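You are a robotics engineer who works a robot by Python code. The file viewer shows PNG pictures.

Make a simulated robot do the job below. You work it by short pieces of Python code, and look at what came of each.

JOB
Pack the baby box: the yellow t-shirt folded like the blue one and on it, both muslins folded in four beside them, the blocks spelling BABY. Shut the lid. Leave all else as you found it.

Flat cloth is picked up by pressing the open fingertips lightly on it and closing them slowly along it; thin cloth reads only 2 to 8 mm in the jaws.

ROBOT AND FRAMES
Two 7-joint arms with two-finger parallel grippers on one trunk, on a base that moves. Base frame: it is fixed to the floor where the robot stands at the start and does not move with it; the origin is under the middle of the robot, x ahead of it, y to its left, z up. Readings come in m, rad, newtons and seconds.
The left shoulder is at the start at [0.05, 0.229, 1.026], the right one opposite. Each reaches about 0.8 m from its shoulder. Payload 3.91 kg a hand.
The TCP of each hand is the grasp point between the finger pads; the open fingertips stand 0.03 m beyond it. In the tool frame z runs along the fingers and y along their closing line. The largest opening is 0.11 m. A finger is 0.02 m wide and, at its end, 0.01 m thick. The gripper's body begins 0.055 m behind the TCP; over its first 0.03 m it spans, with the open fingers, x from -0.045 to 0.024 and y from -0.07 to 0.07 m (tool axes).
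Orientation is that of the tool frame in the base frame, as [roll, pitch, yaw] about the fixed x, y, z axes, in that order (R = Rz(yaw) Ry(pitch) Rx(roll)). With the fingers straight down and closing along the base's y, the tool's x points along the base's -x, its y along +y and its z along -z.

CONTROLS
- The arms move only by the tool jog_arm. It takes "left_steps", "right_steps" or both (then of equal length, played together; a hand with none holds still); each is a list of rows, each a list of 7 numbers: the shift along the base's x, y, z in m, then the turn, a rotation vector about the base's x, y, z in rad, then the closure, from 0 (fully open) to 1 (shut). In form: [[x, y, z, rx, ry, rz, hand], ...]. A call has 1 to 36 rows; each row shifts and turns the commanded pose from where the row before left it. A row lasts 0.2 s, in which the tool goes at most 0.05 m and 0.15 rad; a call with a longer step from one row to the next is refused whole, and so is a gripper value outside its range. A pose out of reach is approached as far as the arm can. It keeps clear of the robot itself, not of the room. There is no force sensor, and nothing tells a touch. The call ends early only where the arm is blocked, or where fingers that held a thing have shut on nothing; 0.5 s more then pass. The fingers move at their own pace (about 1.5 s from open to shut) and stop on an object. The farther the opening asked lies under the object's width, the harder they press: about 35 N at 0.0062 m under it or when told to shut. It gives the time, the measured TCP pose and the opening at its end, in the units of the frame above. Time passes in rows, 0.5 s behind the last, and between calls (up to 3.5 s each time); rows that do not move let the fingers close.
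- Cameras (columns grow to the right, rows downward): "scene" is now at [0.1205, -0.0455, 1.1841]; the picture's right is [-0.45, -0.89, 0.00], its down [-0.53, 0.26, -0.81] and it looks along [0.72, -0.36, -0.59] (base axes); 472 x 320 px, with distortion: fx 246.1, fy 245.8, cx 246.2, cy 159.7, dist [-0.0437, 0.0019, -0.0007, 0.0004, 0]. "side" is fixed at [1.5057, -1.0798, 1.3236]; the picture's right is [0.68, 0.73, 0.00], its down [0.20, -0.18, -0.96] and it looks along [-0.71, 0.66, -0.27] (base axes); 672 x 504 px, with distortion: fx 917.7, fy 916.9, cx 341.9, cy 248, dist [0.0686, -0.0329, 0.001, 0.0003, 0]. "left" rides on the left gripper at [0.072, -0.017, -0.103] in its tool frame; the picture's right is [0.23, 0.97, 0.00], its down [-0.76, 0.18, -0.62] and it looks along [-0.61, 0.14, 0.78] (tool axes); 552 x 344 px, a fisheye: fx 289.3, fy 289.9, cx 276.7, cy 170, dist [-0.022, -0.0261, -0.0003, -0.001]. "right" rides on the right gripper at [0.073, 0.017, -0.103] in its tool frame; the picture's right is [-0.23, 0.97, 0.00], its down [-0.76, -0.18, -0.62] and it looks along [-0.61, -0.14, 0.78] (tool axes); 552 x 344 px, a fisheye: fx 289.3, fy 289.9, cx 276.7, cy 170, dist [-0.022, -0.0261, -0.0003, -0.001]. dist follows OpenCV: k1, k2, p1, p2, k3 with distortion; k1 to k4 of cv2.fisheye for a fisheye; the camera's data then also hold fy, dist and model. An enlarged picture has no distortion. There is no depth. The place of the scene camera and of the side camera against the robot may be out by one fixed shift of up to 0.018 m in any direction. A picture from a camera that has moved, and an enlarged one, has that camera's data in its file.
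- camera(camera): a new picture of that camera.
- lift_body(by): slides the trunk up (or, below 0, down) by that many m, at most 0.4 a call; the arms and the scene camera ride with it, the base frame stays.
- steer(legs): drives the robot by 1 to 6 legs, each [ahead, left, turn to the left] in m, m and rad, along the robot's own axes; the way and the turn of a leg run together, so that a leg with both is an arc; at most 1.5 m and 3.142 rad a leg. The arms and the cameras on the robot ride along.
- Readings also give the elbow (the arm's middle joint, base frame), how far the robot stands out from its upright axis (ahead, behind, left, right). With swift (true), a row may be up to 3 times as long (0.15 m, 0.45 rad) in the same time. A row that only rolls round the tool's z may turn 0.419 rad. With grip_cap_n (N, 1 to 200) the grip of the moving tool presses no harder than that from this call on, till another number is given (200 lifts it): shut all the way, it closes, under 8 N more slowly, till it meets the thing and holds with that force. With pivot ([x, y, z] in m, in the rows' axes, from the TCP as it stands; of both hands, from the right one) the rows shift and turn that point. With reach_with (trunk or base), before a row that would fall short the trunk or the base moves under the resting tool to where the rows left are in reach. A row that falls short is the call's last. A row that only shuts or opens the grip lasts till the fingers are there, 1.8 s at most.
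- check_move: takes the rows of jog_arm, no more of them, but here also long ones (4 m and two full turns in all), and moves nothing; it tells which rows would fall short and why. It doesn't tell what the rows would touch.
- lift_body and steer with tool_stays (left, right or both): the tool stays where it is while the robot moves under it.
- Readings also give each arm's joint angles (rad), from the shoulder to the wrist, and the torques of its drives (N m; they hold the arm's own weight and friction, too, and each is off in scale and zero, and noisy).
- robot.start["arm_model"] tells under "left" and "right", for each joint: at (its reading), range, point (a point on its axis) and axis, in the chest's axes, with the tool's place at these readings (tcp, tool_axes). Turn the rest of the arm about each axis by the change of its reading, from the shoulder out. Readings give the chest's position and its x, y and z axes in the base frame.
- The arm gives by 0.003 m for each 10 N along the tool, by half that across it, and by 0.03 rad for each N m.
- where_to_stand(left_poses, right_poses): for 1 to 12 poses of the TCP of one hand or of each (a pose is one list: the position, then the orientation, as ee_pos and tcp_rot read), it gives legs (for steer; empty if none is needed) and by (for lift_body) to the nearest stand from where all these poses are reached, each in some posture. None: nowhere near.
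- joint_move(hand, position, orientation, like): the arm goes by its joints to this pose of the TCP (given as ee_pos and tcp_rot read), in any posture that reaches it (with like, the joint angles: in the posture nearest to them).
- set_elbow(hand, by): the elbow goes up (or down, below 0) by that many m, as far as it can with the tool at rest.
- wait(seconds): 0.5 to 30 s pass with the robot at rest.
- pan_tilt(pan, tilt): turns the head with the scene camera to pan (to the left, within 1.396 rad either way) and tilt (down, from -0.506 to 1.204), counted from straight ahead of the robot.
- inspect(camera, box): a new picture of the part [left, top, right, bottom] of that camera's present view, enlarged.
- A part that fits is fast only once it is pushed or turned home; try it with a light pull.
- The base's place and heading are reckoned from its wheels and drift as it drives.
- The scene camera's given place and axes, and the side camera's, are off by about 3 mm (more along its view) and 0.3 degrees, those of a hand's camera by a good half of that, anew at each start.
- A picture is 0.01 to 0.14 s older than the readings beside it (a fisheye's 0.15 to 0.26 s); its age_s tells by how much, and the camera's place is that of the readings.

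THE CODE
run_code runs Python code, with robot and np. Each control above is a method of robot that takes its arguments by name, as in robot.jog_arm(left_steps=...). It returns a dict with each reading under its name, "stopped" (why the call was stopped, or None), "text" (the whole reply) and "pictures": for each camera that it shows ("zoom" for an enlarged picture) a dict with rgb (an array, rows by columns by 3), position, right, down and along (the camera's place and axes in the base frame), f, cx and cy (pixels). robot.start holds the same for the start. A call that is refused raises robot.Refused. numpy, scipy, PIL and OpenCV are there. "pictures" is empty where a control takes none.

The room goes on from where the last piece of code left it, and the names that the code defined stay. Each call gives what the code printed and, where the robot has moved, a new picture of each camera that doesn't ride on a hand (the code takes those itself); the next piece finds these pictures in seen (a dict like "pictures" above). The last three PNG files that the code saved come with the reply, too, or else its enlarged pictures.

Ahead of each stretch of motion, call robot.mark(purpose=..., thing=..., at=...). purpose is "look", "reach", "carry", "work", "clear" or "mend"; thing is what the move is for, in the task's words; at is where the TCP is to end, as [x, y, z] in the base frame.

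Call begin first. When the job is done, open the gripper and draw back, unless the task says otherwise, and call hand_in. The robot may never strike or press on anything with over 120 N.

Request:
begin()

```text
The code runs in /workdir/runs/start0.
time_s: 0.0
left_ee_pos: [0.482, -0.0065, 1.0053]
left_tcp_rot: [-3.136, 0.002, -3.135]
left_gripper_width: 0.11
left_joint angles: [1.993, 0.14, -1.648, 1.241, 1.972, -1.684, 1.117]
left_joint torques: [12.29, 1.46, 5.98, -3.75, -0.06, -0.01, -0.17]
left_elbow: [0.3329, 0.2521, 1.152]
right_ee_pos: [0.327, -0.4776, 0.9815]
right_tcp_rot: [-3.14, -0.002, 3.133]
right_gripper_width: 0.11
right_joint angles: [0.264, 2.124, -0.234, 1.848, 2.1, -1.492, 0.126]
right_joint torques: [5.01, 11.16, 4.29, -2.45, 0.05, -0.06, 0.09]
right_elbow: [0.0269, -0.495, 1.1849]
trunk travel left (down, up): [-0.246, 0.257]
robot x, y, heading: [-0.0007, -0.0033, -0.0]
stands out: [0.53, 0.3, 0.31, 0.56]
chest position: [-0.0001, 0.0001, 1.0266]
chest axes: [[1.0, 0.0, 0.0], [0.0, 1.0, 0.0], [0.0, 0.0, 1.0]]
head pan, tilt: [-0.463, 0.632]
at 0 s; pictures: scene, side
```

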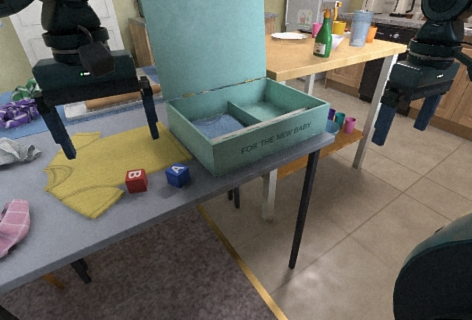

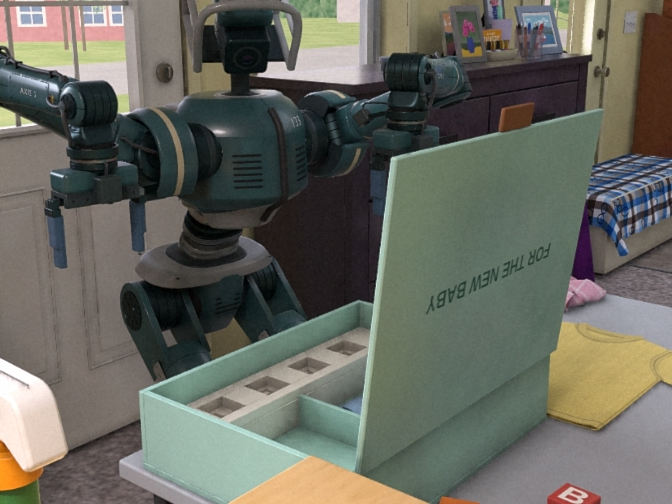

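```python
from PIL import Image
import json
print(robot.start.keys())
print(robot.start['text'])
print(robot.start['arm_model'])
def save(p,name,scale=1):
    im=Image.fromarray(np.asarray(p['rgb']).astype(np.uint8))
    if scale!=1: im=im.resize((int(im.width*scale),int(im.height*scale)),Image.LANCZOS)
    im.save(name)
P={}
for c in ['left','right','scene']:
    r=robot.camera(camera=c)
    P[c]=r['pictures'][c]
    print({k:v for k,v in P[c].items() if k!='rgb'})
    save(P[c],c+'.png',2)
```

```text
dict_keys(['stopped', 'text', 'time_s', 'left_ee_pos', 'left_tcp_rot', 'left_gripper_width', 'left_joint angles', 'left_joint torques', 'left_elbow', 'right_ee_pos', 'right_tcp_rot', 'right_gripper_width', 'right_joint angles', 'right_joint torques', 'right_elbow', 'trunk travel left (down, up)', 'robot x, y, heading', 'stands out', 'chest position', 'chest axes', 'head pan, tilt', 'pictures', 'arm_model'])
time_s: 0.0
left_ee_pos: [0.482, -0.0065, 1.0053]
left_tcp_rot: [-3.136, 0.002, -3.135]
left_gripper_width: 0.11
left_joint angles: [1.993, 0.14, -1.648, 1.241, 1.972, -1.684, 1.117]
left_joint torques: [12.29, 1.46, 5.98, -3.75, -0.06, -0.01, -0.17]
left_elbow: [0.3329, 0.2521, 1.152]
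right_ee_pos: [0.327, -0.4776, 0.9815]
right_tcp_rot: [-3.14, -0.002, 3.133]
right_gripper_width: 0.11
right_joint angles: [0.264, 2.124, -0.234, 1.848, 2.1, -1.492, 0.126]
right_joint torques: [5.01, 11.16, 4.29, -2.45, 0.05, -0.06, 0.09]
right_elbow: [0.0269, -0.495, 1.1849]
trunk travel left (down, up): [-0.246, 0.257]
robot x, y, heading: [-0.0007, -0.0033, -0.0]
stands out: [0.53, 0.3, 0.31, 0.56]
chest position: [-0.0001, 0.0001, 1.0266]
chest axes: [[1.0, 0.0, 0.0], [0.0, 1.0, 0.0], [0.0, 0.0, 1.0]]
head pan, tilt: [-0.463, 0.632]
{'left': {'at': [1.99282, 0.1391, -1.64759, 1.24145, 1.97292, -1.68477, 1.11684], 'range': [[-1.15192, 2.96706], [-0.40143, 2.56563], [-2.56563, 2.56563], [0.03491, 2.51327], [-2.86234, 2.86234], [-2.00713, 2.00713], [-3.00197, 3.00197]], 'point': [[0.05, 0.1646, 0.0], [0.05, 0.229, 0.0], [0.134, 0.2419, 0.0377], [0.3332, 0.2522, 0.1255], [0.3917, 0.1759, 0.1446], [0.4817, -0.0056, 0.1688], [0.4818, -0.0058, 0.1138]], 'axis': [[0.0, -1.0, 0.0], [-0.4096, 0.0, 0.9123], [-0.9035, -0.1387, -0.4056], [0.3987, 0.076, -0.9139], [-0.4413, 0.8895, -0.1186], [-0.8958, -0.4444, 0.0005], [-0.0018, 0.0046, 1.0]], 'slides': [False, False, False, False, False, False, False], 'tcp': [0.482, -0.0065, -0.0212], 'tool_axes': [[-1.0, -0.0066, -0.0017], [-0.0066, 1.0, -0.0046], [0.0018, -0.0046, -1.0]]}, 'right': {'at': [0.26372, 2.12424, -0.23457, 1.84865, 2.1005, -1.49295, 0.12566], 'range': [[-1.15192, 2.96706], [-0.40143, 2.56563], [-2.56563, 2.56563], [0.03491, 2.51327], [-2.86234, 2.86234], [-2.00713, 2.00713], [-3.00197, 3.00197]], 'point': [[0.05, -0.1646, 0.0], [0.05, -0.229, 0.0], [0.0373, -0.3081, 0.0472], [0.0273, -0.4952, 0.1586], [0.1252, -0.5011, 0.1611], [0.3272, -0.4774, 0.145], [0.3271, -0.4775, 0.09]], 'axis': [[0.0, -1.0, 0.0], [-0.9654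, 0.0, -0.2607], [-0.1371, -0.8507, 0.5075], [0.0086, 0.5113, 0.8594], [0.9901, 0.1159, -0.0789], [0.1164, -0.9932, 0.0018], [-0.001, -0.0019, -1.0]], 'slides': [False, False, False, False, False, False, False], 'tcp': [0.327, -0.4778, -0.045], 'tool_axes': [[-1.0, 0.009, 0.001], [0.009, 1.0, -0.0019], [-0.001, -0.0019, -1.0]]}}
{'position': array([ 0.4095, -0.0233,  1.1083]), 'right': array([-0.233 ,  0.9725, -0.0041]), 'down': array([0.759 , 0.1845, 0.6244]), 'along': array([ 0.6079,  0.1424, -0.7812]), 'f': 289.3, 'cx': 276.7, 'cy': 170.0, 'fy': 289.9, 'dist': array([-0.022 , -0.0261, -0.0003, -0.001 ]), 'model': 'fisheye', 'age_s': 0.184}
{'position': array([ 0.2543, -0.4606,  1.0844]), 'right': array([ 2.367e-01,  9.716e-01, -9.000e-04]), 'down': array([ 0.7601, -0.1846,  0.623 ]), 'along': array([ 0.6051, -0.1481, -0.7822]), 'f': 289.3, 'cx': 276.7, 'cy': 170.0, 'fy': 289.9, 'dist': array([-0.022 , -0.0261, -0.0003, -0.001 ]), 'model': 'fisheye', 'age_s': 0.218}
{'position': array([ 0.1205, -0.0455,  1.1841]), 'right': array([-0.4464, -0.8948,  0.    ]), 'down': array([-0.5287,  0.2638, -0.8068]), 'along': array([ 0.7219, -0.3601, -0.5909]), 'f': 246.1, 'cx': 246.2, 'cy': 159.7, 'fy': 245.8, 'dist': array([-0.0437,  0.0019, -0.0007,  0.0004,  0.    ]), 'model': 'radial', 'age_s': 0.034}
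at 0 s; pictures: left.png, right.png, scene.png
```

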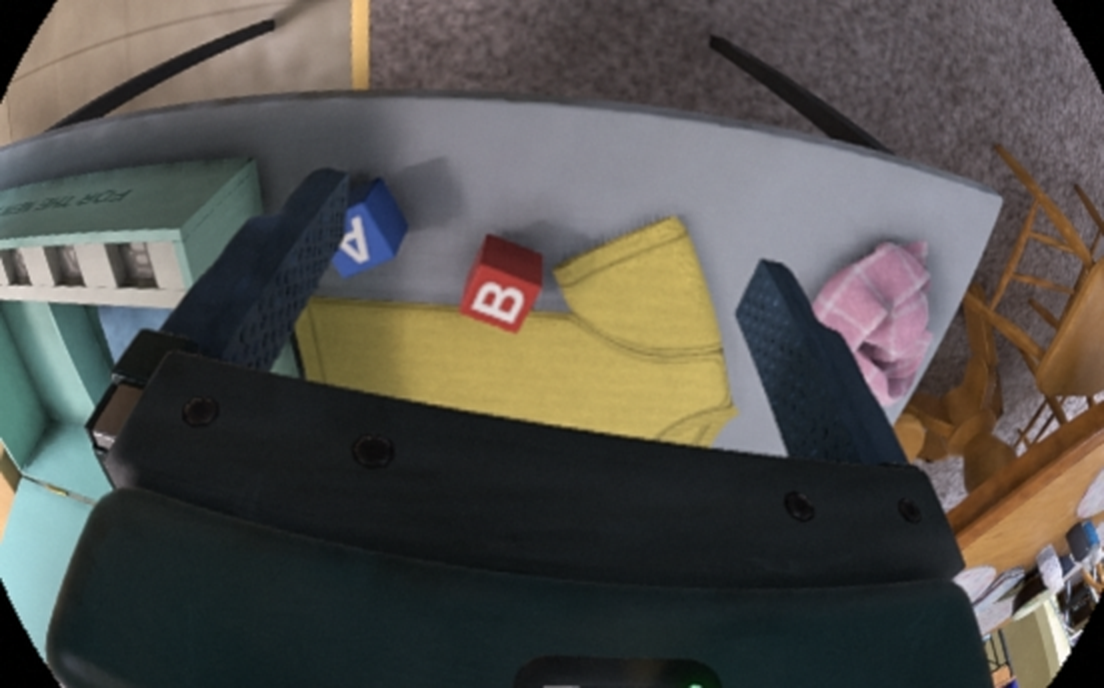

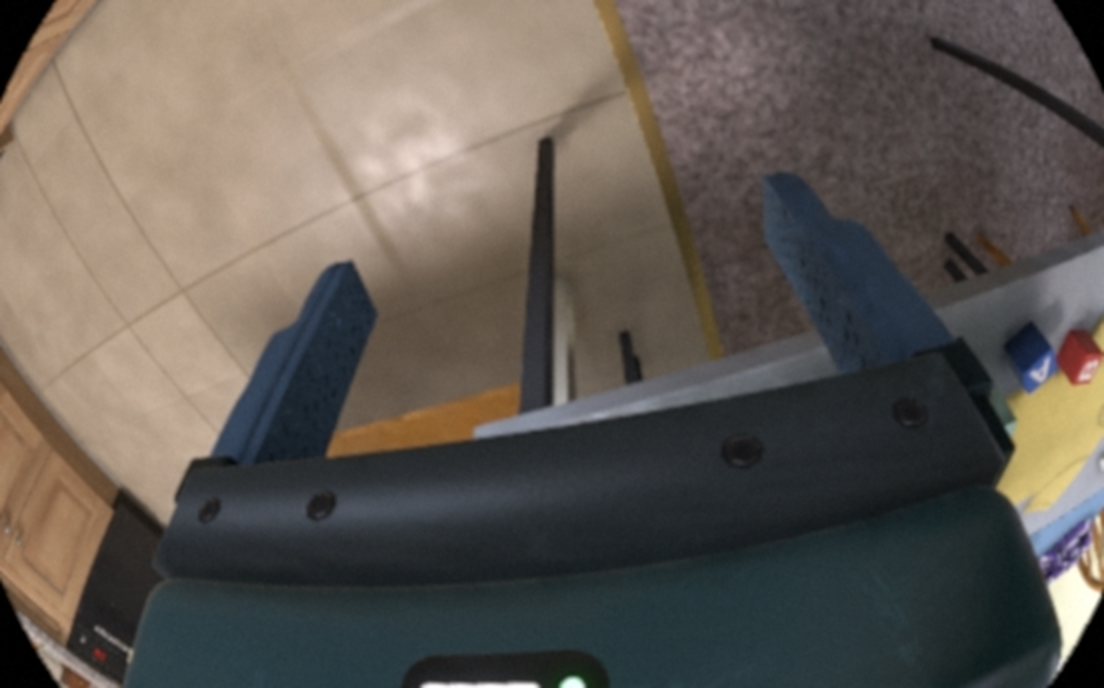

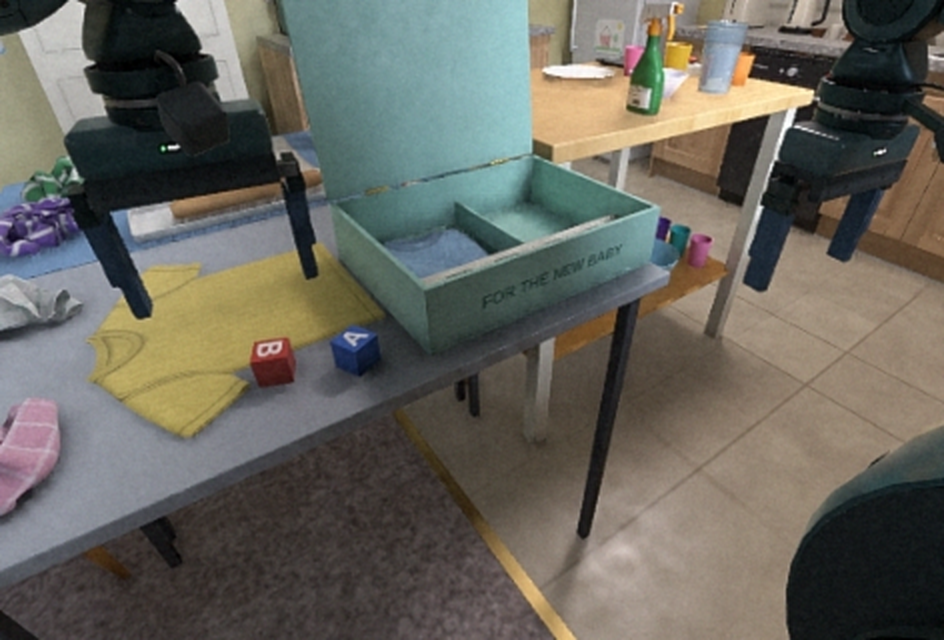

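```python
def zoom(cam,box,name):
    r=robot.inspect(camera=cam,box=box)
    p=r['pictures']['zoom']
    save(p,name)
    return p
z1=zoom('side',[130,280,430,504],'z1.png')
z2=zoom('side',[450,250,672,504],'z2.png')
z3=zoom('scene',[150,60,350,190],'z3.png')
print({k:v for k,v in z1.items() if k!='rgb'},z1['rgb'].shape)
print({k:v for k,v in robot.start['pictures']['side'].items() if k!='rgb'})
```

```text
{'position': array([ 1.5057, -1.0798,  1.3236]), 'right': array([0.6811, 0.7322, 0.    ]), 'down': array([ 0.1966, -0.1829, -0.9633]), 'along': array([-0.7053,  0.6561, -0.2685]), 'f': 2061.2, 'cx': 474.1, 'cy': -68.9, 'age_s': 0.048} (506, 672, 3)
{'position': array([ 1.5057, -1.0798,  1.3236]), 'right': array([0.6811, 0.7322, 0.    ]), 'down': array([ 0.1966, -0.1829, -0.9633]), 'along': array([-0.7053,  0.6561, -0.2685]), 'f': 917.7, 'cx': 341.9, 'cy': 248.0, 'fy': 916.9, 'dist': array([ 0.0686, -0.0329,  0.001 ,  0.0003,  0.    ]), 'model': 'radial', 'age_s': 0.048}
at 0 s; pictures: z1.png, z2.png, z3.png
```

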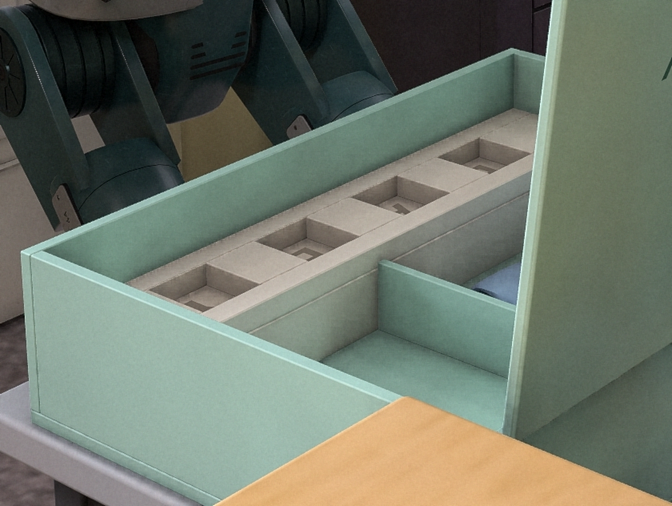

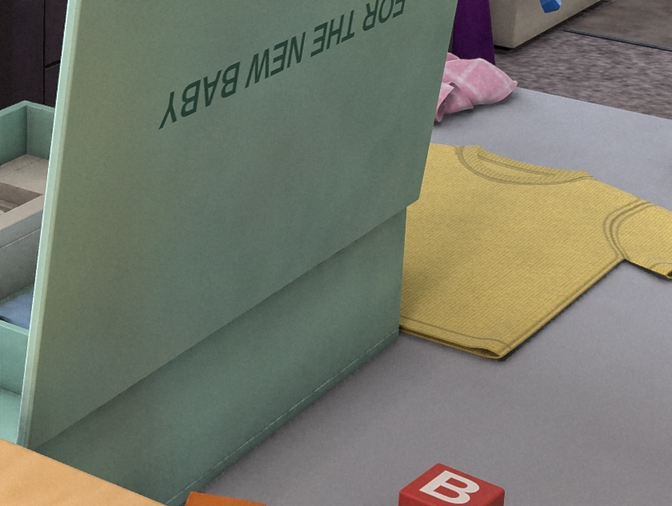

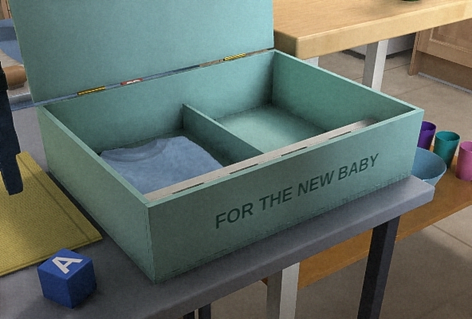

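```python
S0=robot.start['pictures']['scene']; SIDE0=robot.start['pictures']['side']; L0=P['left']; R0=P['right']
zb=zoom('scene',[170,90,270,157],'z3.png')
zs=zoom('side',[430,440,672,504],'z2.png')
robot.mark(purpose='look',thing='the table with the muslins and blocks',at=[0.482,-0.0065,1.0053])
r=robot.pan_tilt(pan=0.35,tilt=0.6)
S1=robot.camera(camera='scene')['pictures']['scene']
save(S1,'scene.png',2)
```

```text
at 2 s; pictures: scene, side, z3.png, z2.png, scene.png
```

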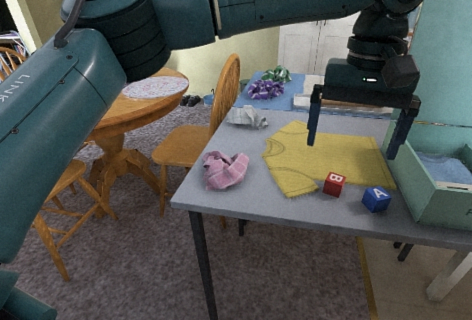

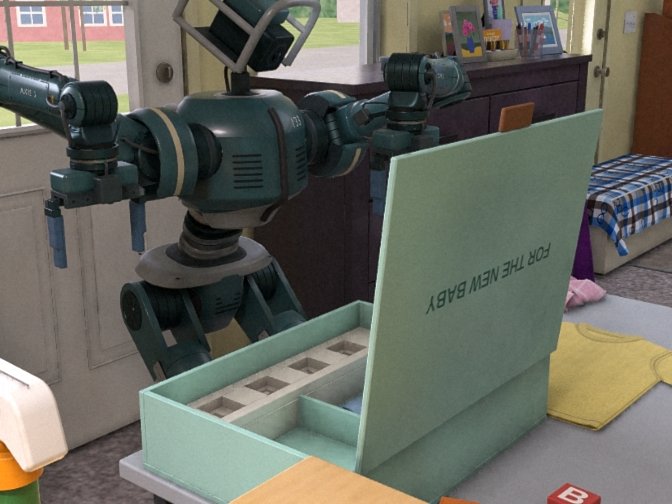

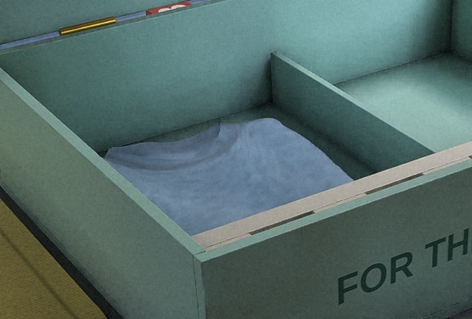

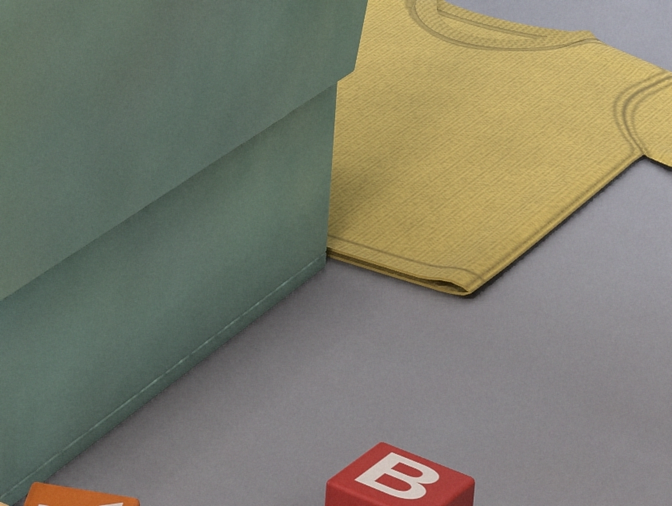

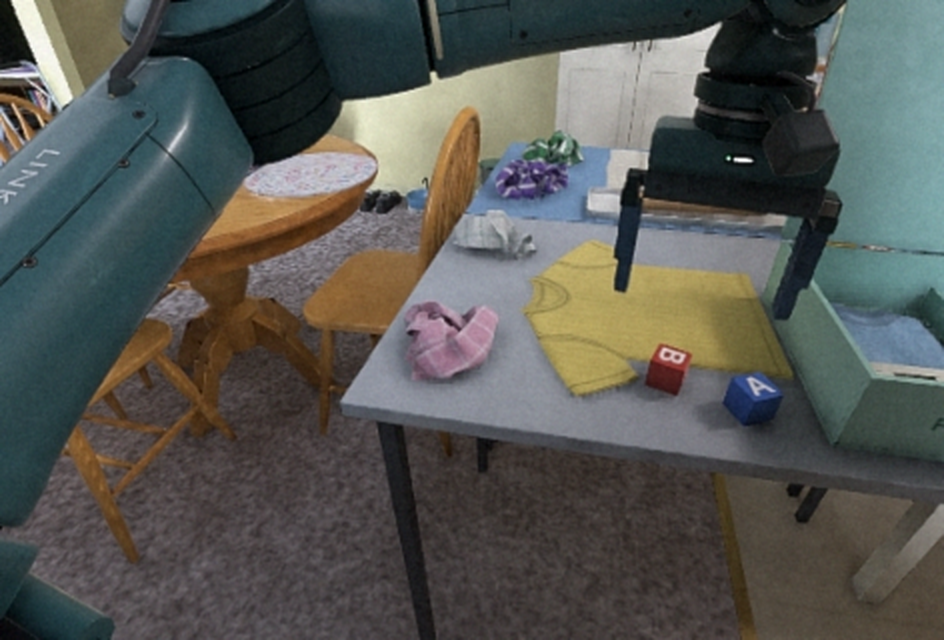

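```python
import cv2
from scipy.spatial.transform import Rotation as Rot
from PIL import ImageDraw
def Kof(p): return np.array([[p['f'],0,p['cx']],[0,p.get('fy',p['f']),p['cy']],[0,0,1.]])
def Rc(p): return np.array([p['right'],p['down'],p['along']],float)
def ray(p,u,v):
    pt=np.array([[[u,v]]],float); m=p.get('model')
    if m=='fisheye': x,y=cv2.fisheye.undistortPoints(pt,Kof(p),np.array(p['dist'],float))[0,0]
    elif m=='radial': x,y=cv2.undistortPoints(pt,Kof(p),np.array(p['dist'],float))[0,0]
    else: x,y=(u-p['cx'])/p['f'],(v-p['cy'])/p.get('fy',p['f'])
    d=Rc(p).T@np.array([x,y,1.]); return np.array(p['position'],float),d/np.linalg.norm(d)
def onz(p,u,v,z):
    o,d=ray(p,u,v); return o+d*(z-o[2])/d[2]
def proj(p,X):
    X=np.atleast_2d(np.array(X,float)); c=(X-np.array(p['position']))@Rc(p).T; m=p.get('model')
    if m=='fisheye':
        rr=np.hypot(c[:,0],c[:,1]); th=np.arctan2(rr,c[:,2]); k=p['dist']
        td=th*(1+k[0]*th**2+k[1]*th**4+k[2]*th**6+k[3]*th**8); s=td/np.maximum(rr,1e-9)
        x,y=c[:,0]*s,c[:,1]*s
        bad=th>1.35
    else:
        x,y=c[:,0]/c[:,2],c[:,1]/c[:,2]; bad=c[:,2]<0.01
        if m=='radial':
            k1,k2,p1,p2,k3=p['dist']; r2=x*x+y*y; g=1+k1*r2+k2*r2**2+k3*r2**3; bad=bad|(r2>3)
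            x,y=x*g+2*p1*x*y+p2*(r2+2*x*x),y*g+p1*(r2+2*y*y)+2*p2*x*y
    uv=np.stack([p['f']*x+p['cx'],p.get('fy',p['f'])*y+p['cy']],1); uv[bad]=-1000
    return uv
def tri(*obs):
    A=np.zeros((3,3));b=np.zeros(3);rs=[]
    for p,u,v in obs:
        o,d=ray(p,u,v); M=np.eye(3)-np.outer(d,d); A+=M;b+=M@o;rs.append((o,M))
    X=np.linalg.solve(A,b); return X.round(4),[round(float(np.linalg.norm(M@(X-o))),4) for o,M in rs]
def ortho(p,z,xr,yr,name=None,res=0.001,grid=0.05):
    xs=np.arange(xr[1],xr[0],-res); ys=np.arange(yr[1],yr[0],-res)
    Xg,Yg=np.meshgrid(xs,ys,indexing='ij')
    uv=proj(p,np.stack([Xg.ravel(),Yg.ravel(),np.full(Xg.size,z)],1)).astype(np.float32)
    im=cv2.remap(np.asarray(p['rgb']).astype(np.uint8),uv[:,0].reshape(Xg.shape),uv[:,1].reshape(Xg.shape),cv2.INTER_CUBIC)
    I=Image.fromarray(im)
    if grid:
        d=ImageDraw.Draw(I,'RGBA')
        for gx in np.arange(np.ceil(xr[0]/grid),np.floor(xr[1]/grid)+1)*grid:
            r_=(xr[1]-gx)/res; d.line([(0,r_),(I.width,r_)],fill=(255,255,255,70)); d.text((2,r_),'%.2f'%gx,fill=(255,255,0,255))
        for gy in np.arange(np.ceil(yr[0]/grid),np.floor(yr[1]/grid)+1)*grid:
            c_=(yr[1]-gy)/res; d.line([(c_,0),(c_,I.height)],fill=(255,255,255,70)); d.text((c_+2,2),'%.2f'%gy,fill=(0,255,255,255))
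    if name: I.save(name)
    return im
zp=zoom('scene',[190,135,270,200],'z1.png')
zw=zoom('scene',[210,90,290,144],'z2.png')
zt=zoom('scene',[215,60,355,150],'z3.png')
# table corner
print(tri((S1,342/2,403/2),(L0,1001/2,198/2)))
print('sleeve',tri((S1,577/2,396/2),(L0,679/2,217/2),(S0,188/2,437/2)))
print('sleeve2',tri((S1,638/2,377/2),(L0,555/2,272/2),(S0,249/2,385/2)))
print('table right corner',tri((S0,669/2,272/2),(SIDE0,119,461),(R0,474/2,427/2)))
print('box front right top',tri((S0,660/2,207/2),(SIDE0,139,392)))
print('box front left top',tri((S0,425/2,288/2),(SIDE0,359,301),(L0,182/2,238/2)))
```

```text
(array([0.4452, 0.3303, 0.7942]), [0.003, 0.003])
sleeve (array([0.5376, 0.0831, 0.8068]), [0.0011, 0.0013, 0.001])
sleeve2 (array([0.594 , 0.0218, 0.805 ]), [0.0017, 0.0014, 0.0003])
table right corner (array([ 0.5849, -0.5973,  0.7768]), [0.0143, 0.0055, 0.0177])
box front right top (array([ 0.6358, -0.5879,  0.8817]), [0.0003, 0.0003])
box front left top (array([ 0.5724, -0.1845,  0.882 ]), [0.0038, 0.0056, 0.0061])
at 2 s; pictures: z1.png, z2.png, z3.png
```

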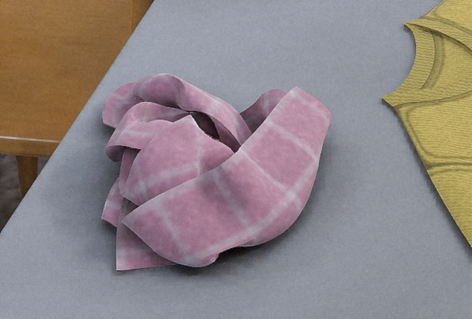

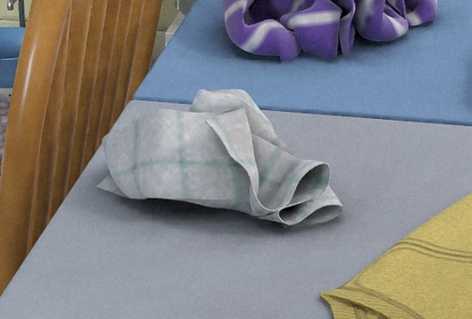

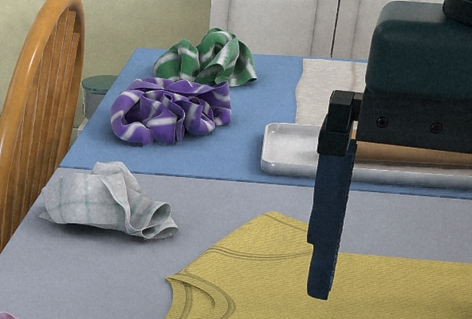

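```python
a=ortho(S1,0.80,(0.35,1.35),(-0.4,0.5),'o1.png',res=0.001)
b=ortho(S0,0.80,(0.35,1.35),(-0.75,0.35),'o2.png',res=0.001)
c=ortho(SIDE0,0.80,(0.35,1.35),(-0.75,0.45),'o3.png',res=0.001)
```

```text
at 2 s; pictures: o1.png, o2.png, o3.png
```

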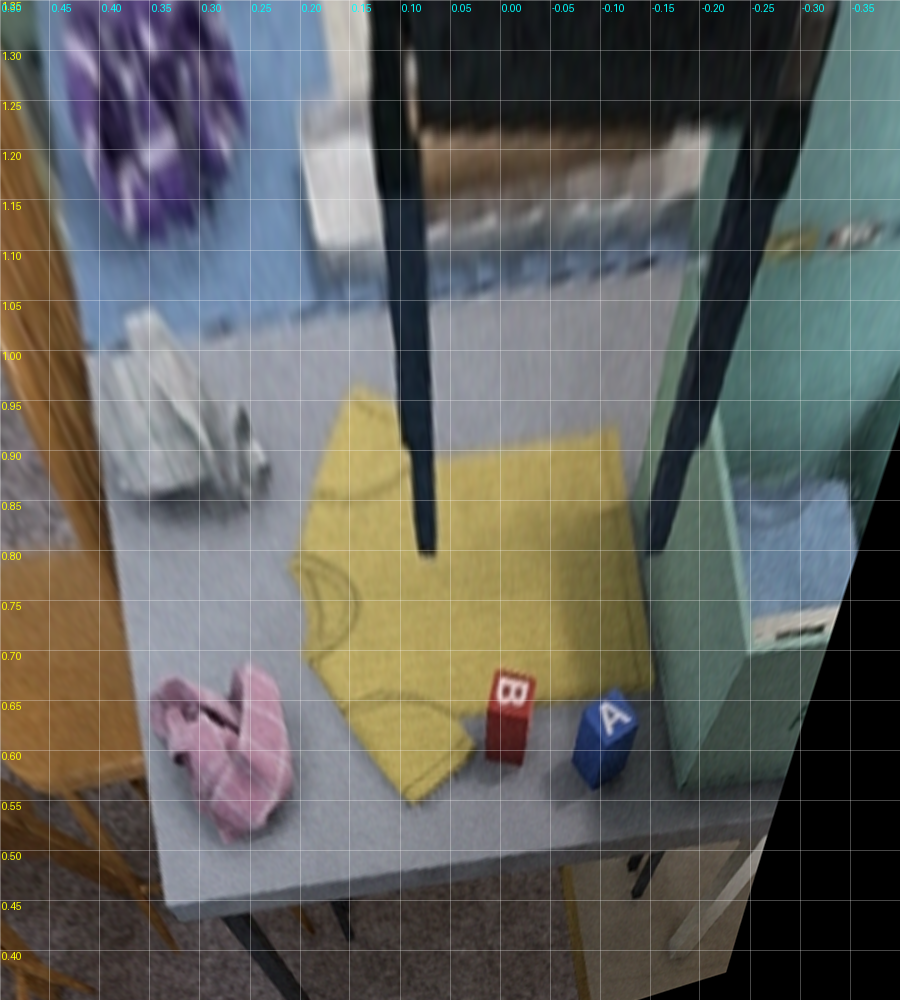

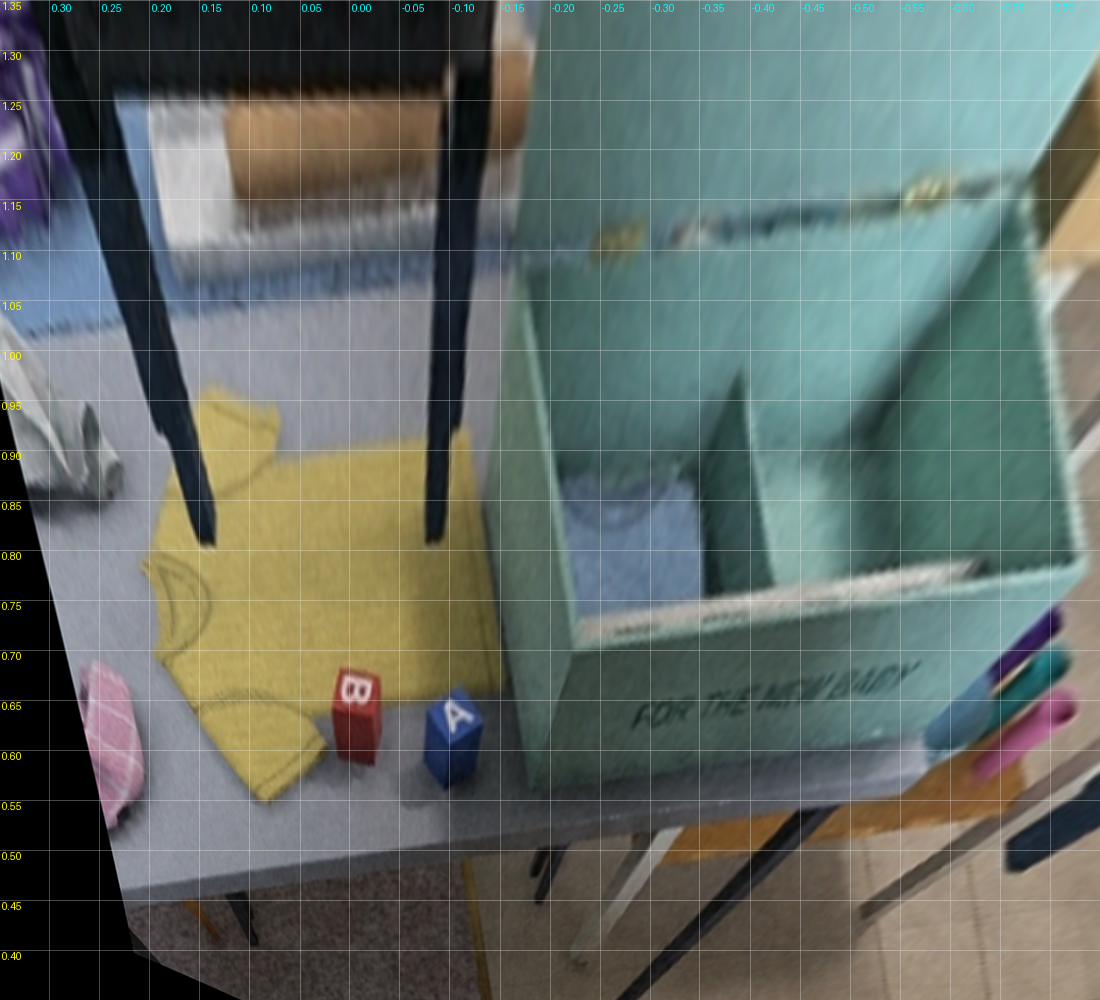

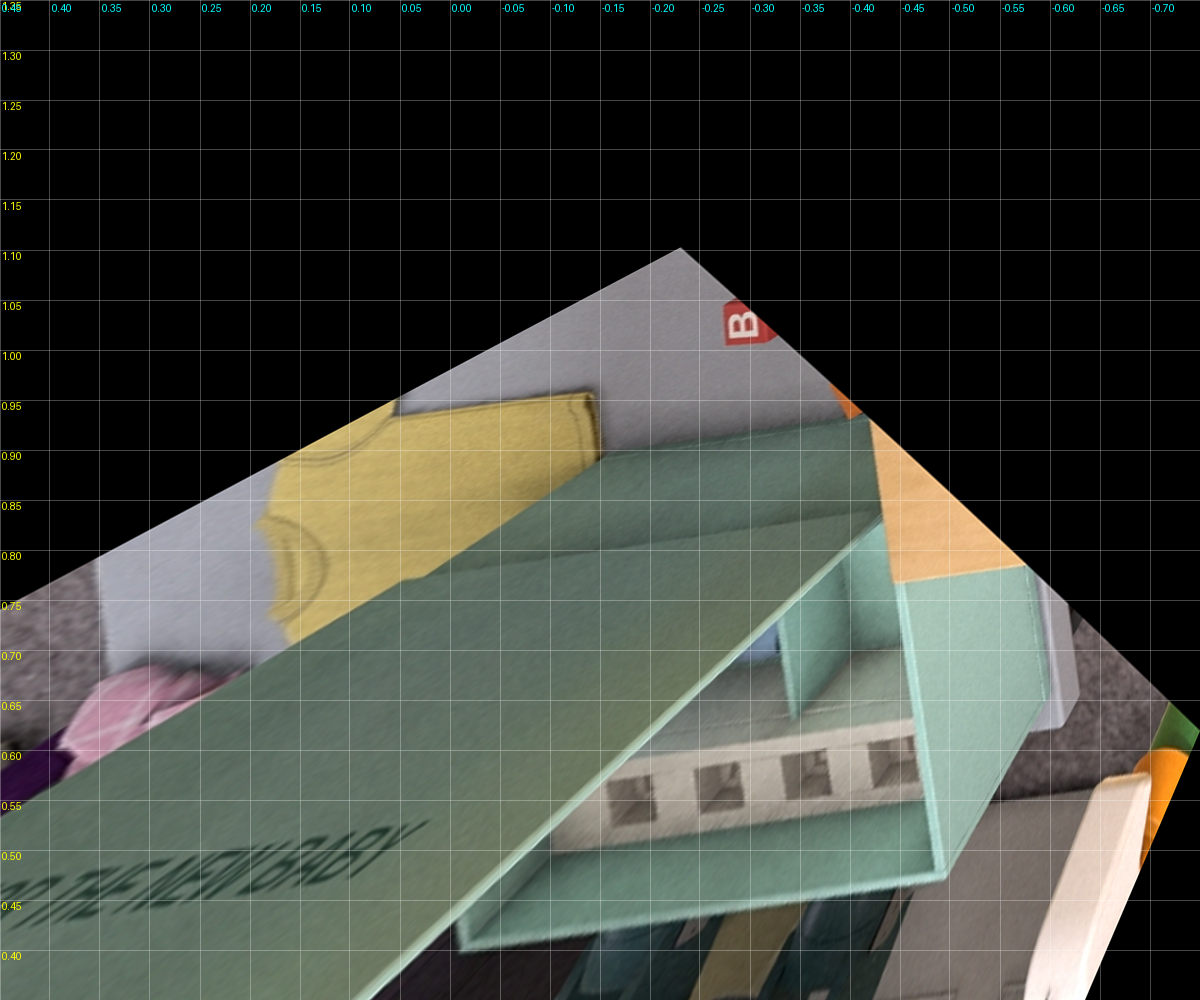

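```python
ST=dict(robot.start); 
def upd(r):
    for k,v in r.items():
        if k not in('pictures','text'): ST[k]=v
    return r
def pose(h): return np.array(ST[h+'_ee_pos'],float),Rot.from_euler('xyz',ST[h+'_tcp_rot']).as_matrix()
def tips(h,w=None):
    p,R=pose(h); w=ST[h+'_gripper_width'] if w is None else w
    out=[]
    for s in(-1,1):
        out.append([p+R@np.array([a,s*(w/2+b),0.03]) for a,b in[(-.01,0),(.01,0),(.01,.01),(-.01,.01),(-.01,0)]])
    return out
def draw(p,polys,name,scale=1,col=(255,0,0)):
    im=Image.fromarray(np.asarray(p['rgb']).astype(np.uint8)); im=im.resize((int(im.width*scale),int(im.height*scale)),Image.LANCZOS)
    d=ImageDraw.Draw(im)
    for pl in polys:
        uv=(proj(p,pl)+0.5)*scale-0.5
        if len(uv)==1: d.ellipse([uv[0,0]-3,uv[0,1]-3,uv[0,0]+3,uv[0,1]+3],outline=col)
        else: d.line([tuple(x) for x in uv],fill=col,width=1)
    im.save(name)
za=zoom('scene',[295,105,415,186],'z1.png'); draw(za,tips('left'),'z1.png',2)
zb2=zoom('side',[30,170,170,275],'z2.png'); draw(zb2,tips('right'),'z2.png',1.5)
draw(S0,tips('left')+tips('right'),'z3.png',3)
```

```text
at 2 s; pictures: z1.png, z2.png, z3.png
```

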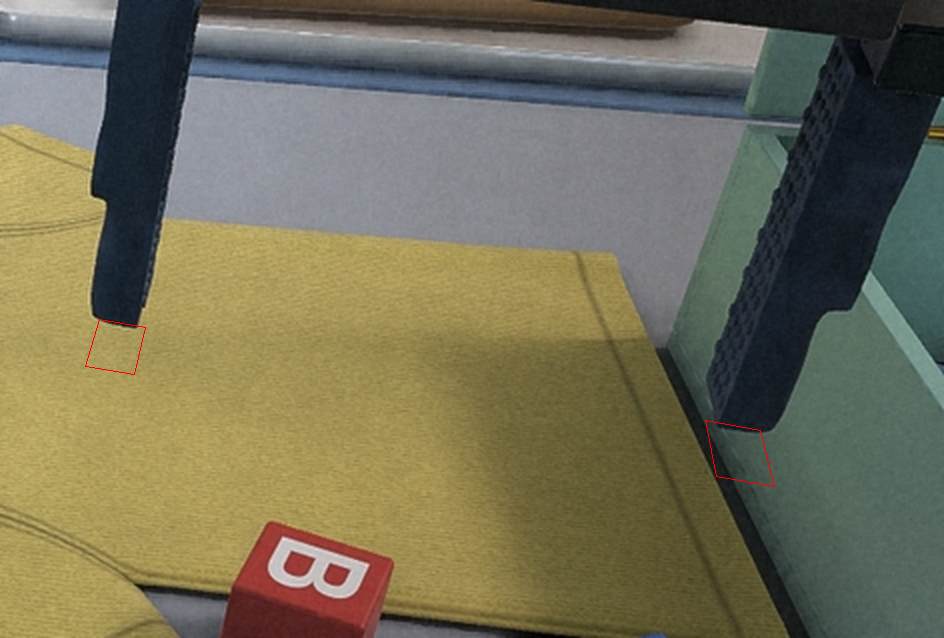

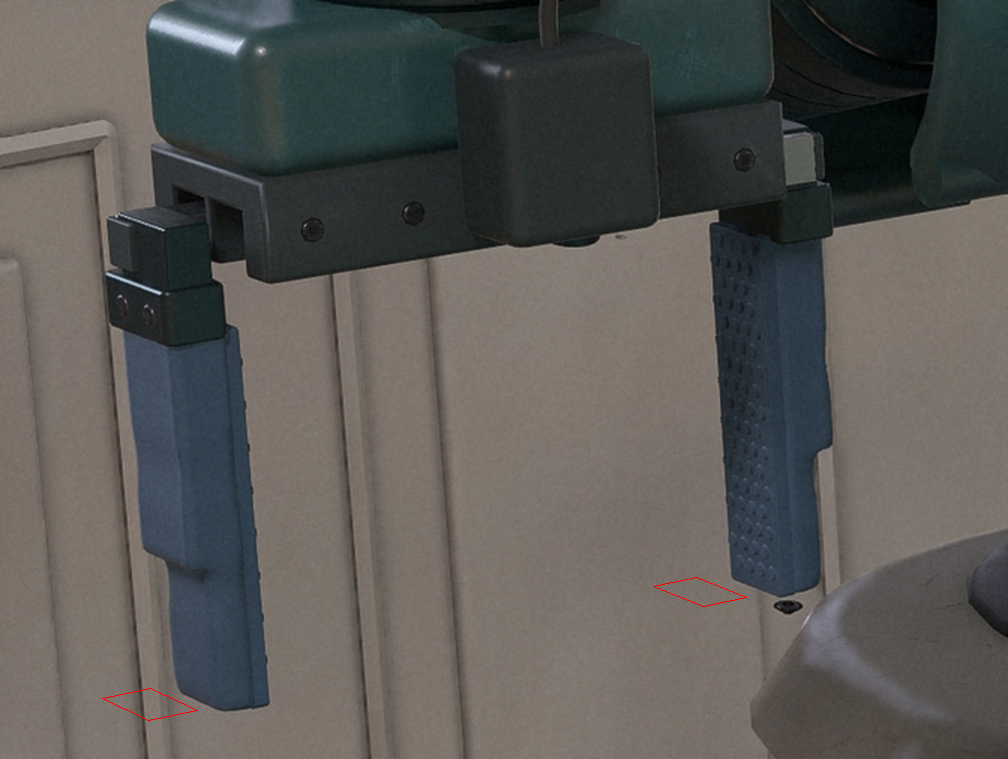

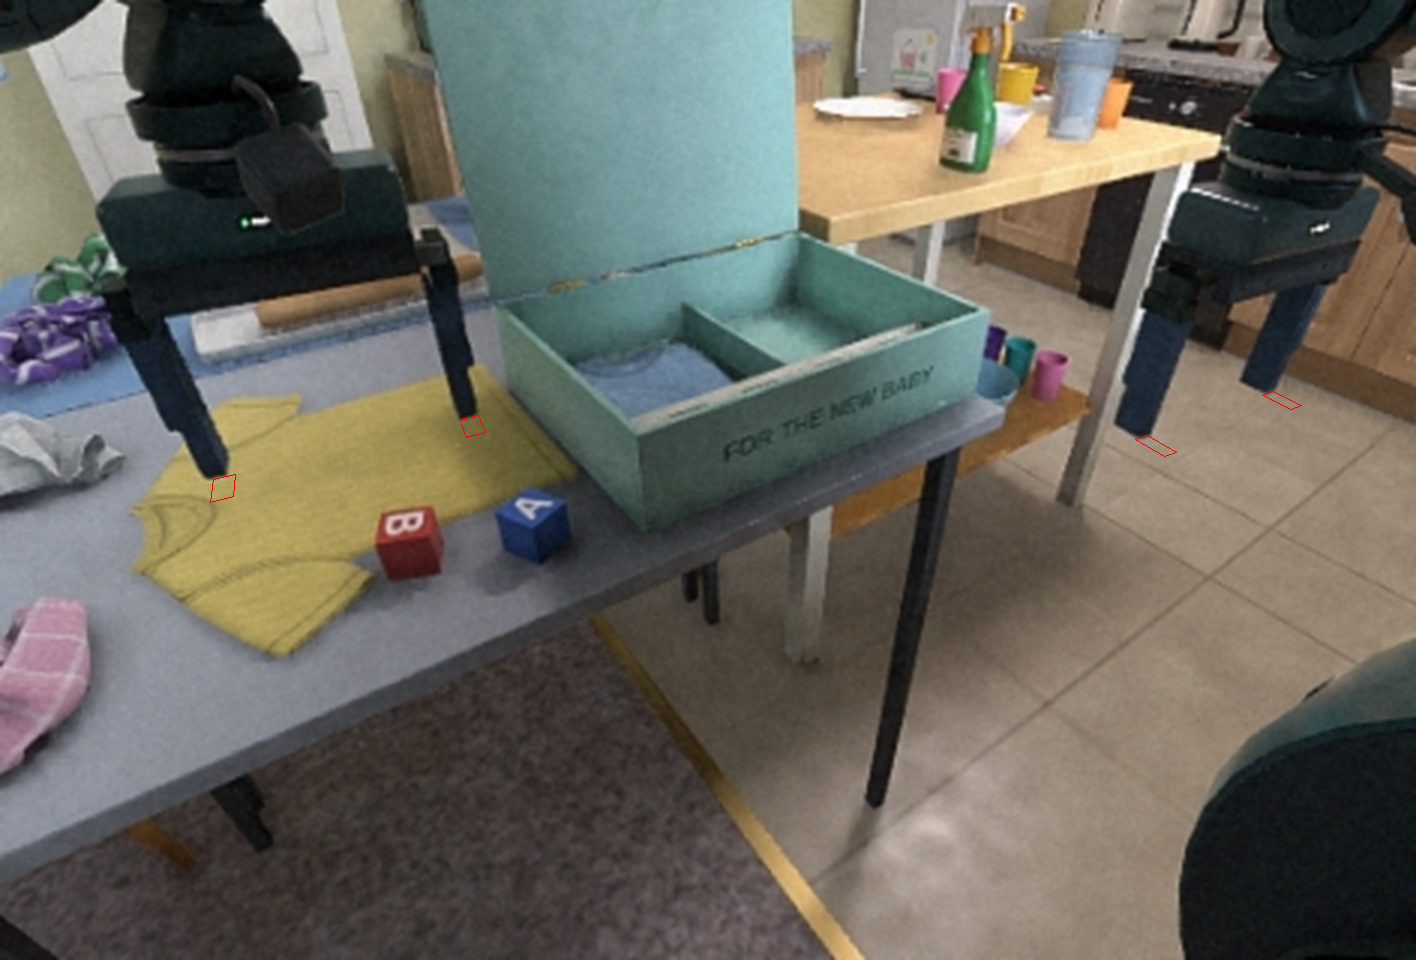

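```python
from scipy.optimize import least_squares
def shifted(p,d):
    q=dict(p); q['position']=np.array(p['position'])+d; return q
pl,Rl=pose('left'); pr,Rr=pose('right')
def tp(p,R,s,a=0.01): return p+R@np.array([a,s*0.06,0.03])
obs=[(za,tp(pl,Rl,1),(116/2,323/2),1/4),(za,tp(pl,Rl,-1),(745/2,430/2),1/4),
 (S0,tp(pl,Rl,1),(212/3,476/3),1),(S0,tp(pl,Rl,-1),(467/3,416/3),1),
 (S0,tp(pr,Rr,1),(1146/3,435/3),1),(S0,tp(pr,Rr,-1),(1268/3,392/3),1)]
f=lambda d: np.concatenate([(proj(shifted(p,d),X)[0]-np.array(uv))*w for p,X,uv,w in obs])
s=least_squares(f,np.zeros(3)); print(s.x,s.fun.round(1))
DS=s.x
print('corner',tri((shifted(S1,DS),342/2,403/2),(L0,1001/2,198/2)))
print('sleeve',tri((shifted(S1,DS),577/2,396/2),(L0,679/2,217/2),(shifted(S0,DS),188/2,437/2)))
print('sleeve2',tri((shifted(S1,DS),638/2,377/2),(L0,555/2,272/2),(shifted(S0,DS),249/2,385/2)))
print('table right corner',tri((shifted(S0,DS),669/2,272/2),(shifted(SIDE0,DS),119,461)))
print('box front right top',tri((shifted(S0,DS),660/2,207/2),(shifted(SIDE0,DS),139,392)))
print('box front left top',tri((shifted(S0,DS),425/2,288/2),(shifted(SIDE0,DS),359,301),(L0,182/2,238/2)))
print('hem far',tri((shifted(za,DS),612/2,253/2),(shifted(zs,DS),473,290)))
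print('island corner',tri((shifted(S0,DS),830/3,218/3),(shifted(SIDE0,DS),311,457)))
draw(shifted(zb2,DS),tips('right'),'z2.png',1.5)
draw(L0,tips('left'),'z1.png',2)
```

```text
[-0.01628107 -0.00152169 -0.00276517] [-0.1 -0.4 -1.7 -1.   1.8  0.1 -0.4  0.  -0.1  0.3  1.3 -0.1]
corner (array([0.4458, 0.3457, 0.7753]), [0.001, 0.001])
sleeve (array([0.5459, 0.0881, 0.7829]), [0.0031, 0.0021, 0.0011])
sleeve2 (array([0.6084, 0.0232, 0.7783]), [0.0021, 0.0013, 0.0013])
table right corner (array([ 0.5821, -0.6   ,  0.781 ]), [0.0002, 0.0002])
box front right top (array([ 0.6195, -0.5895,  0.8789]), [0.0003, 0.0003])
box front left top (array([ 0.5652, -0.1878,  0.8796]), [0.0032, 0.0016, 0.0023])
hem far (array([ 0.9321, -0.1226,  0.7868]), [0.0031, 0.0031])
island corner (array([ 0.898 , -0.5715,  0.8994]), [0.0005, 0.0005])
at 2 s; pictures: z2.png, z1.png
```

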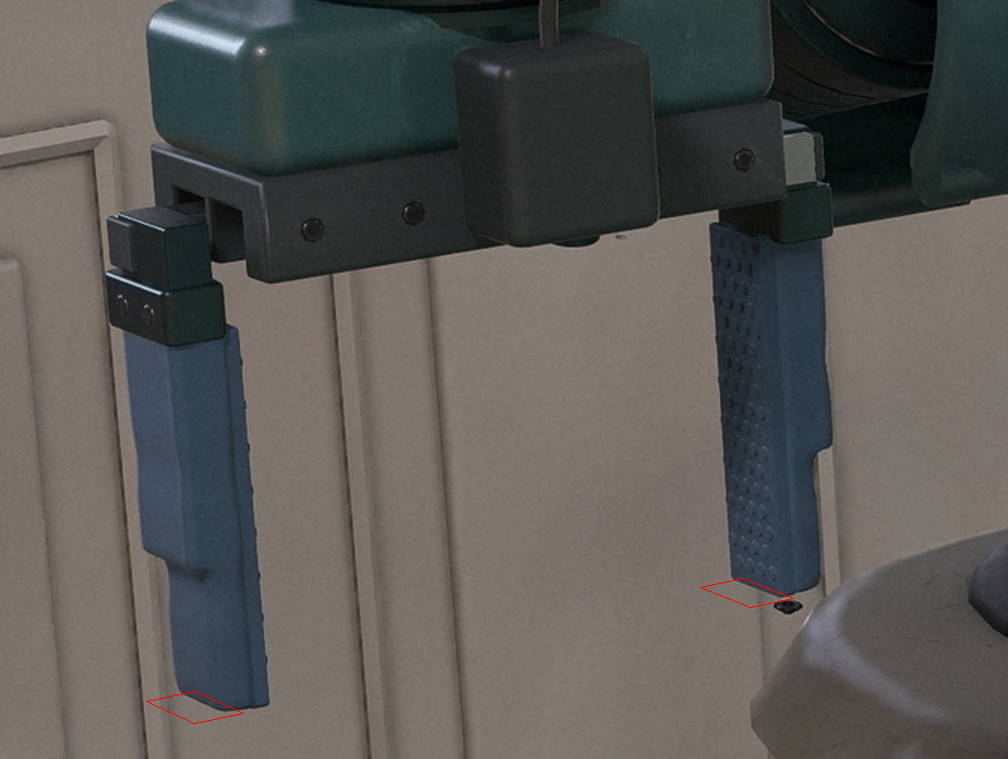

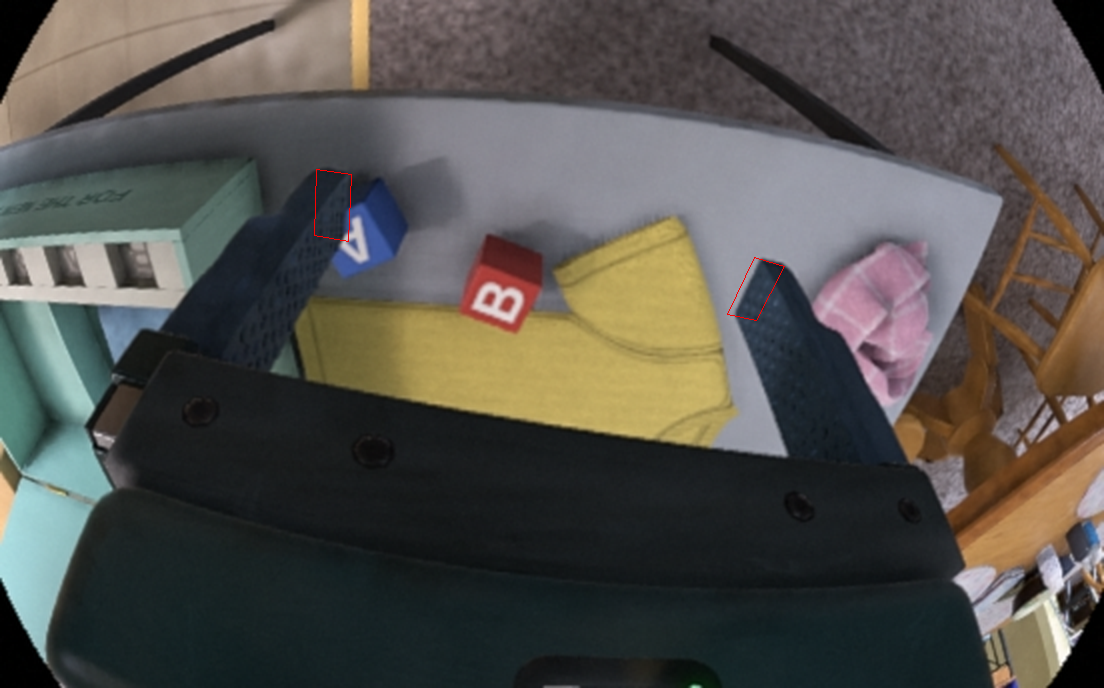

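```python
S0s,S1s,SD=shifted(S0,DS),shifted(S1,DS),shifted(SIDE0,DS+np.array([-0.002,-0.003,0]))
ZT=0.78
z1s=shifted(z1,DS+np.array([-0.002,-0.003,0])); z3s=shifted(z3,DS); zss=shifted(zs,DS+np.array([-0.002,-0.003,0]))
FR=onz(z3s,424,109,0.88); FL=onz(z3s,149,205,0.88); BL=onz(z3s,34,105,0.88); BR=onz(z3s,275,49,0.88)
print(FL,FR,BL,BR)
print(onz(z1s,21,250,0.88),onz(z1s,513,48,0.88))
th=np.arctan2(FR[0]-FL[0],FL[1]-FR[1]); print(np.degrees(th),np.linalg.norm(FR-FL),np.linalg.norm(BL-FL),np.linalg.norm(BR-FR))
U=np.array([np.cos(th),np.sin(th),0]);V=np.array([-np.sin(th),np.cos(th),0])
def tb(X): d=np.array(X)-FL; return np.array([d@U,d@V,X[2]]).round(3)
def onplane(p,u,v,X0,n):
    o,d=ray(p,u,v); return o+d*((X0-o)@n)/(d@n)
print('lid top R',tb(onplane(SD,392,157,FR,V)),'lid top L',tb(onplane(SD,603,109,FL,V)),'hinge R',tb(onplane(SD,360,473,FR,V)),'hinge L',tb(onplane(SD,557,349,FL,V)))
print('B top',[tb(onz(zss,*uv,0.818)) for uv in[(382,442),(474,477),(326,480)]])
print('Y top',[tb(onz(zss,*uv,0.818)) for uv in[(31,483),(140,498)]])
print('island',[tb(onz(S0s,u/3,v/3,0.90)) for u,v in[(830,218),(1220,138),(797,207),(797,103)]])
print('spray',tb(onz(S0s,965/3,168/3,0.90)),'bottle',tb(onz(S0s,1072/3,136/3,0.90)),'plate',tb(onz(S0s,868/3,108/3,0.90)))
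print('spray top',tb(onplane(S0s,990/3,5/3,onz(S0s,965/3,168/3,0.90),U)))
print('island leg foot',tb(onz(S0s,803/3,660/3,0)),tb(onz(S0s,1072/3,505/3,0)),'table leg foot',tb(onz(S0s,875/3,806/3,0)))
print('table corners',tb(onz(S1s,171,201.5,ZT)),tb(onz(S0s,669/2,272/2,ZT)),tb(onz(S1s,465/2,213/2,ZT)))
print('robot',tb([0,0,0]))
zz=zoom('side',[420,464,620,504],'z1.png')
zz2=zoom('side',[470,85,570,160],'z2.png')
zz3=zoom('side',[90,60,390,400],'z3.png')
```

```text
[ 0.56033862 -0.18963837  0.88      ] [ 0.61921994 -0.59064246  0.88      ] [ 0.85912527 -0.13902723  0.88      ] [ 0.91708219 -0.54098924  0.88      ]
[ 0.61680414 -0.59142534  0.88      ] [ 0.55796003 -0.18453594  0.88      ]
8.353317502707654 0.40530394693712113 0.3030428172384406 0.30197245219713825
lid top R [ 0.348 -0.405  1.189] lid top L [ 0.355 -0.     1.19 ] hinge R [ 0.316 -0.405  0.886] hinge L [0.318 0.    0.885]
B top [array([ 0.425, -0.187,  0.818]), array([ 0.463, -0.189,  0.818]), array([ 0.421, -0.225,  0.818])]
Y top [array([ 0.337, -0.295,  0.818]), array([ 0.374, -0.279,  0.818])]
island [array([ 0.277, -0.426,  0.9  ]), array([ 0.26, -1.38,  0.9 ]), array([ 0.338, -0.421,  0.9  ]), array([ 0.962, -0.919,  0.9  ])]
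spray [ 0.358 -0.772  0.9  ] bottle [ 0.416 -1.136  0.9  ] plate [ 0.83  -1.008  0.9  ]
spray top [ 0.358 -0.769  1.12 ]
island leg foot [ 0.306 -0.466  0.   ] [ 0.302 -1.361  0.   ] table leg foot [-0.011 -0.367  0.   ]
table corners [-0.041  0.542  0.78 ] [-0.037 -0.411  0.78 ] [0.544 0.542 0.78 ]
robot [-0.527  0.269  0.   ]
at 2 s; pictures: z1.png, z2.png, z3.png
```

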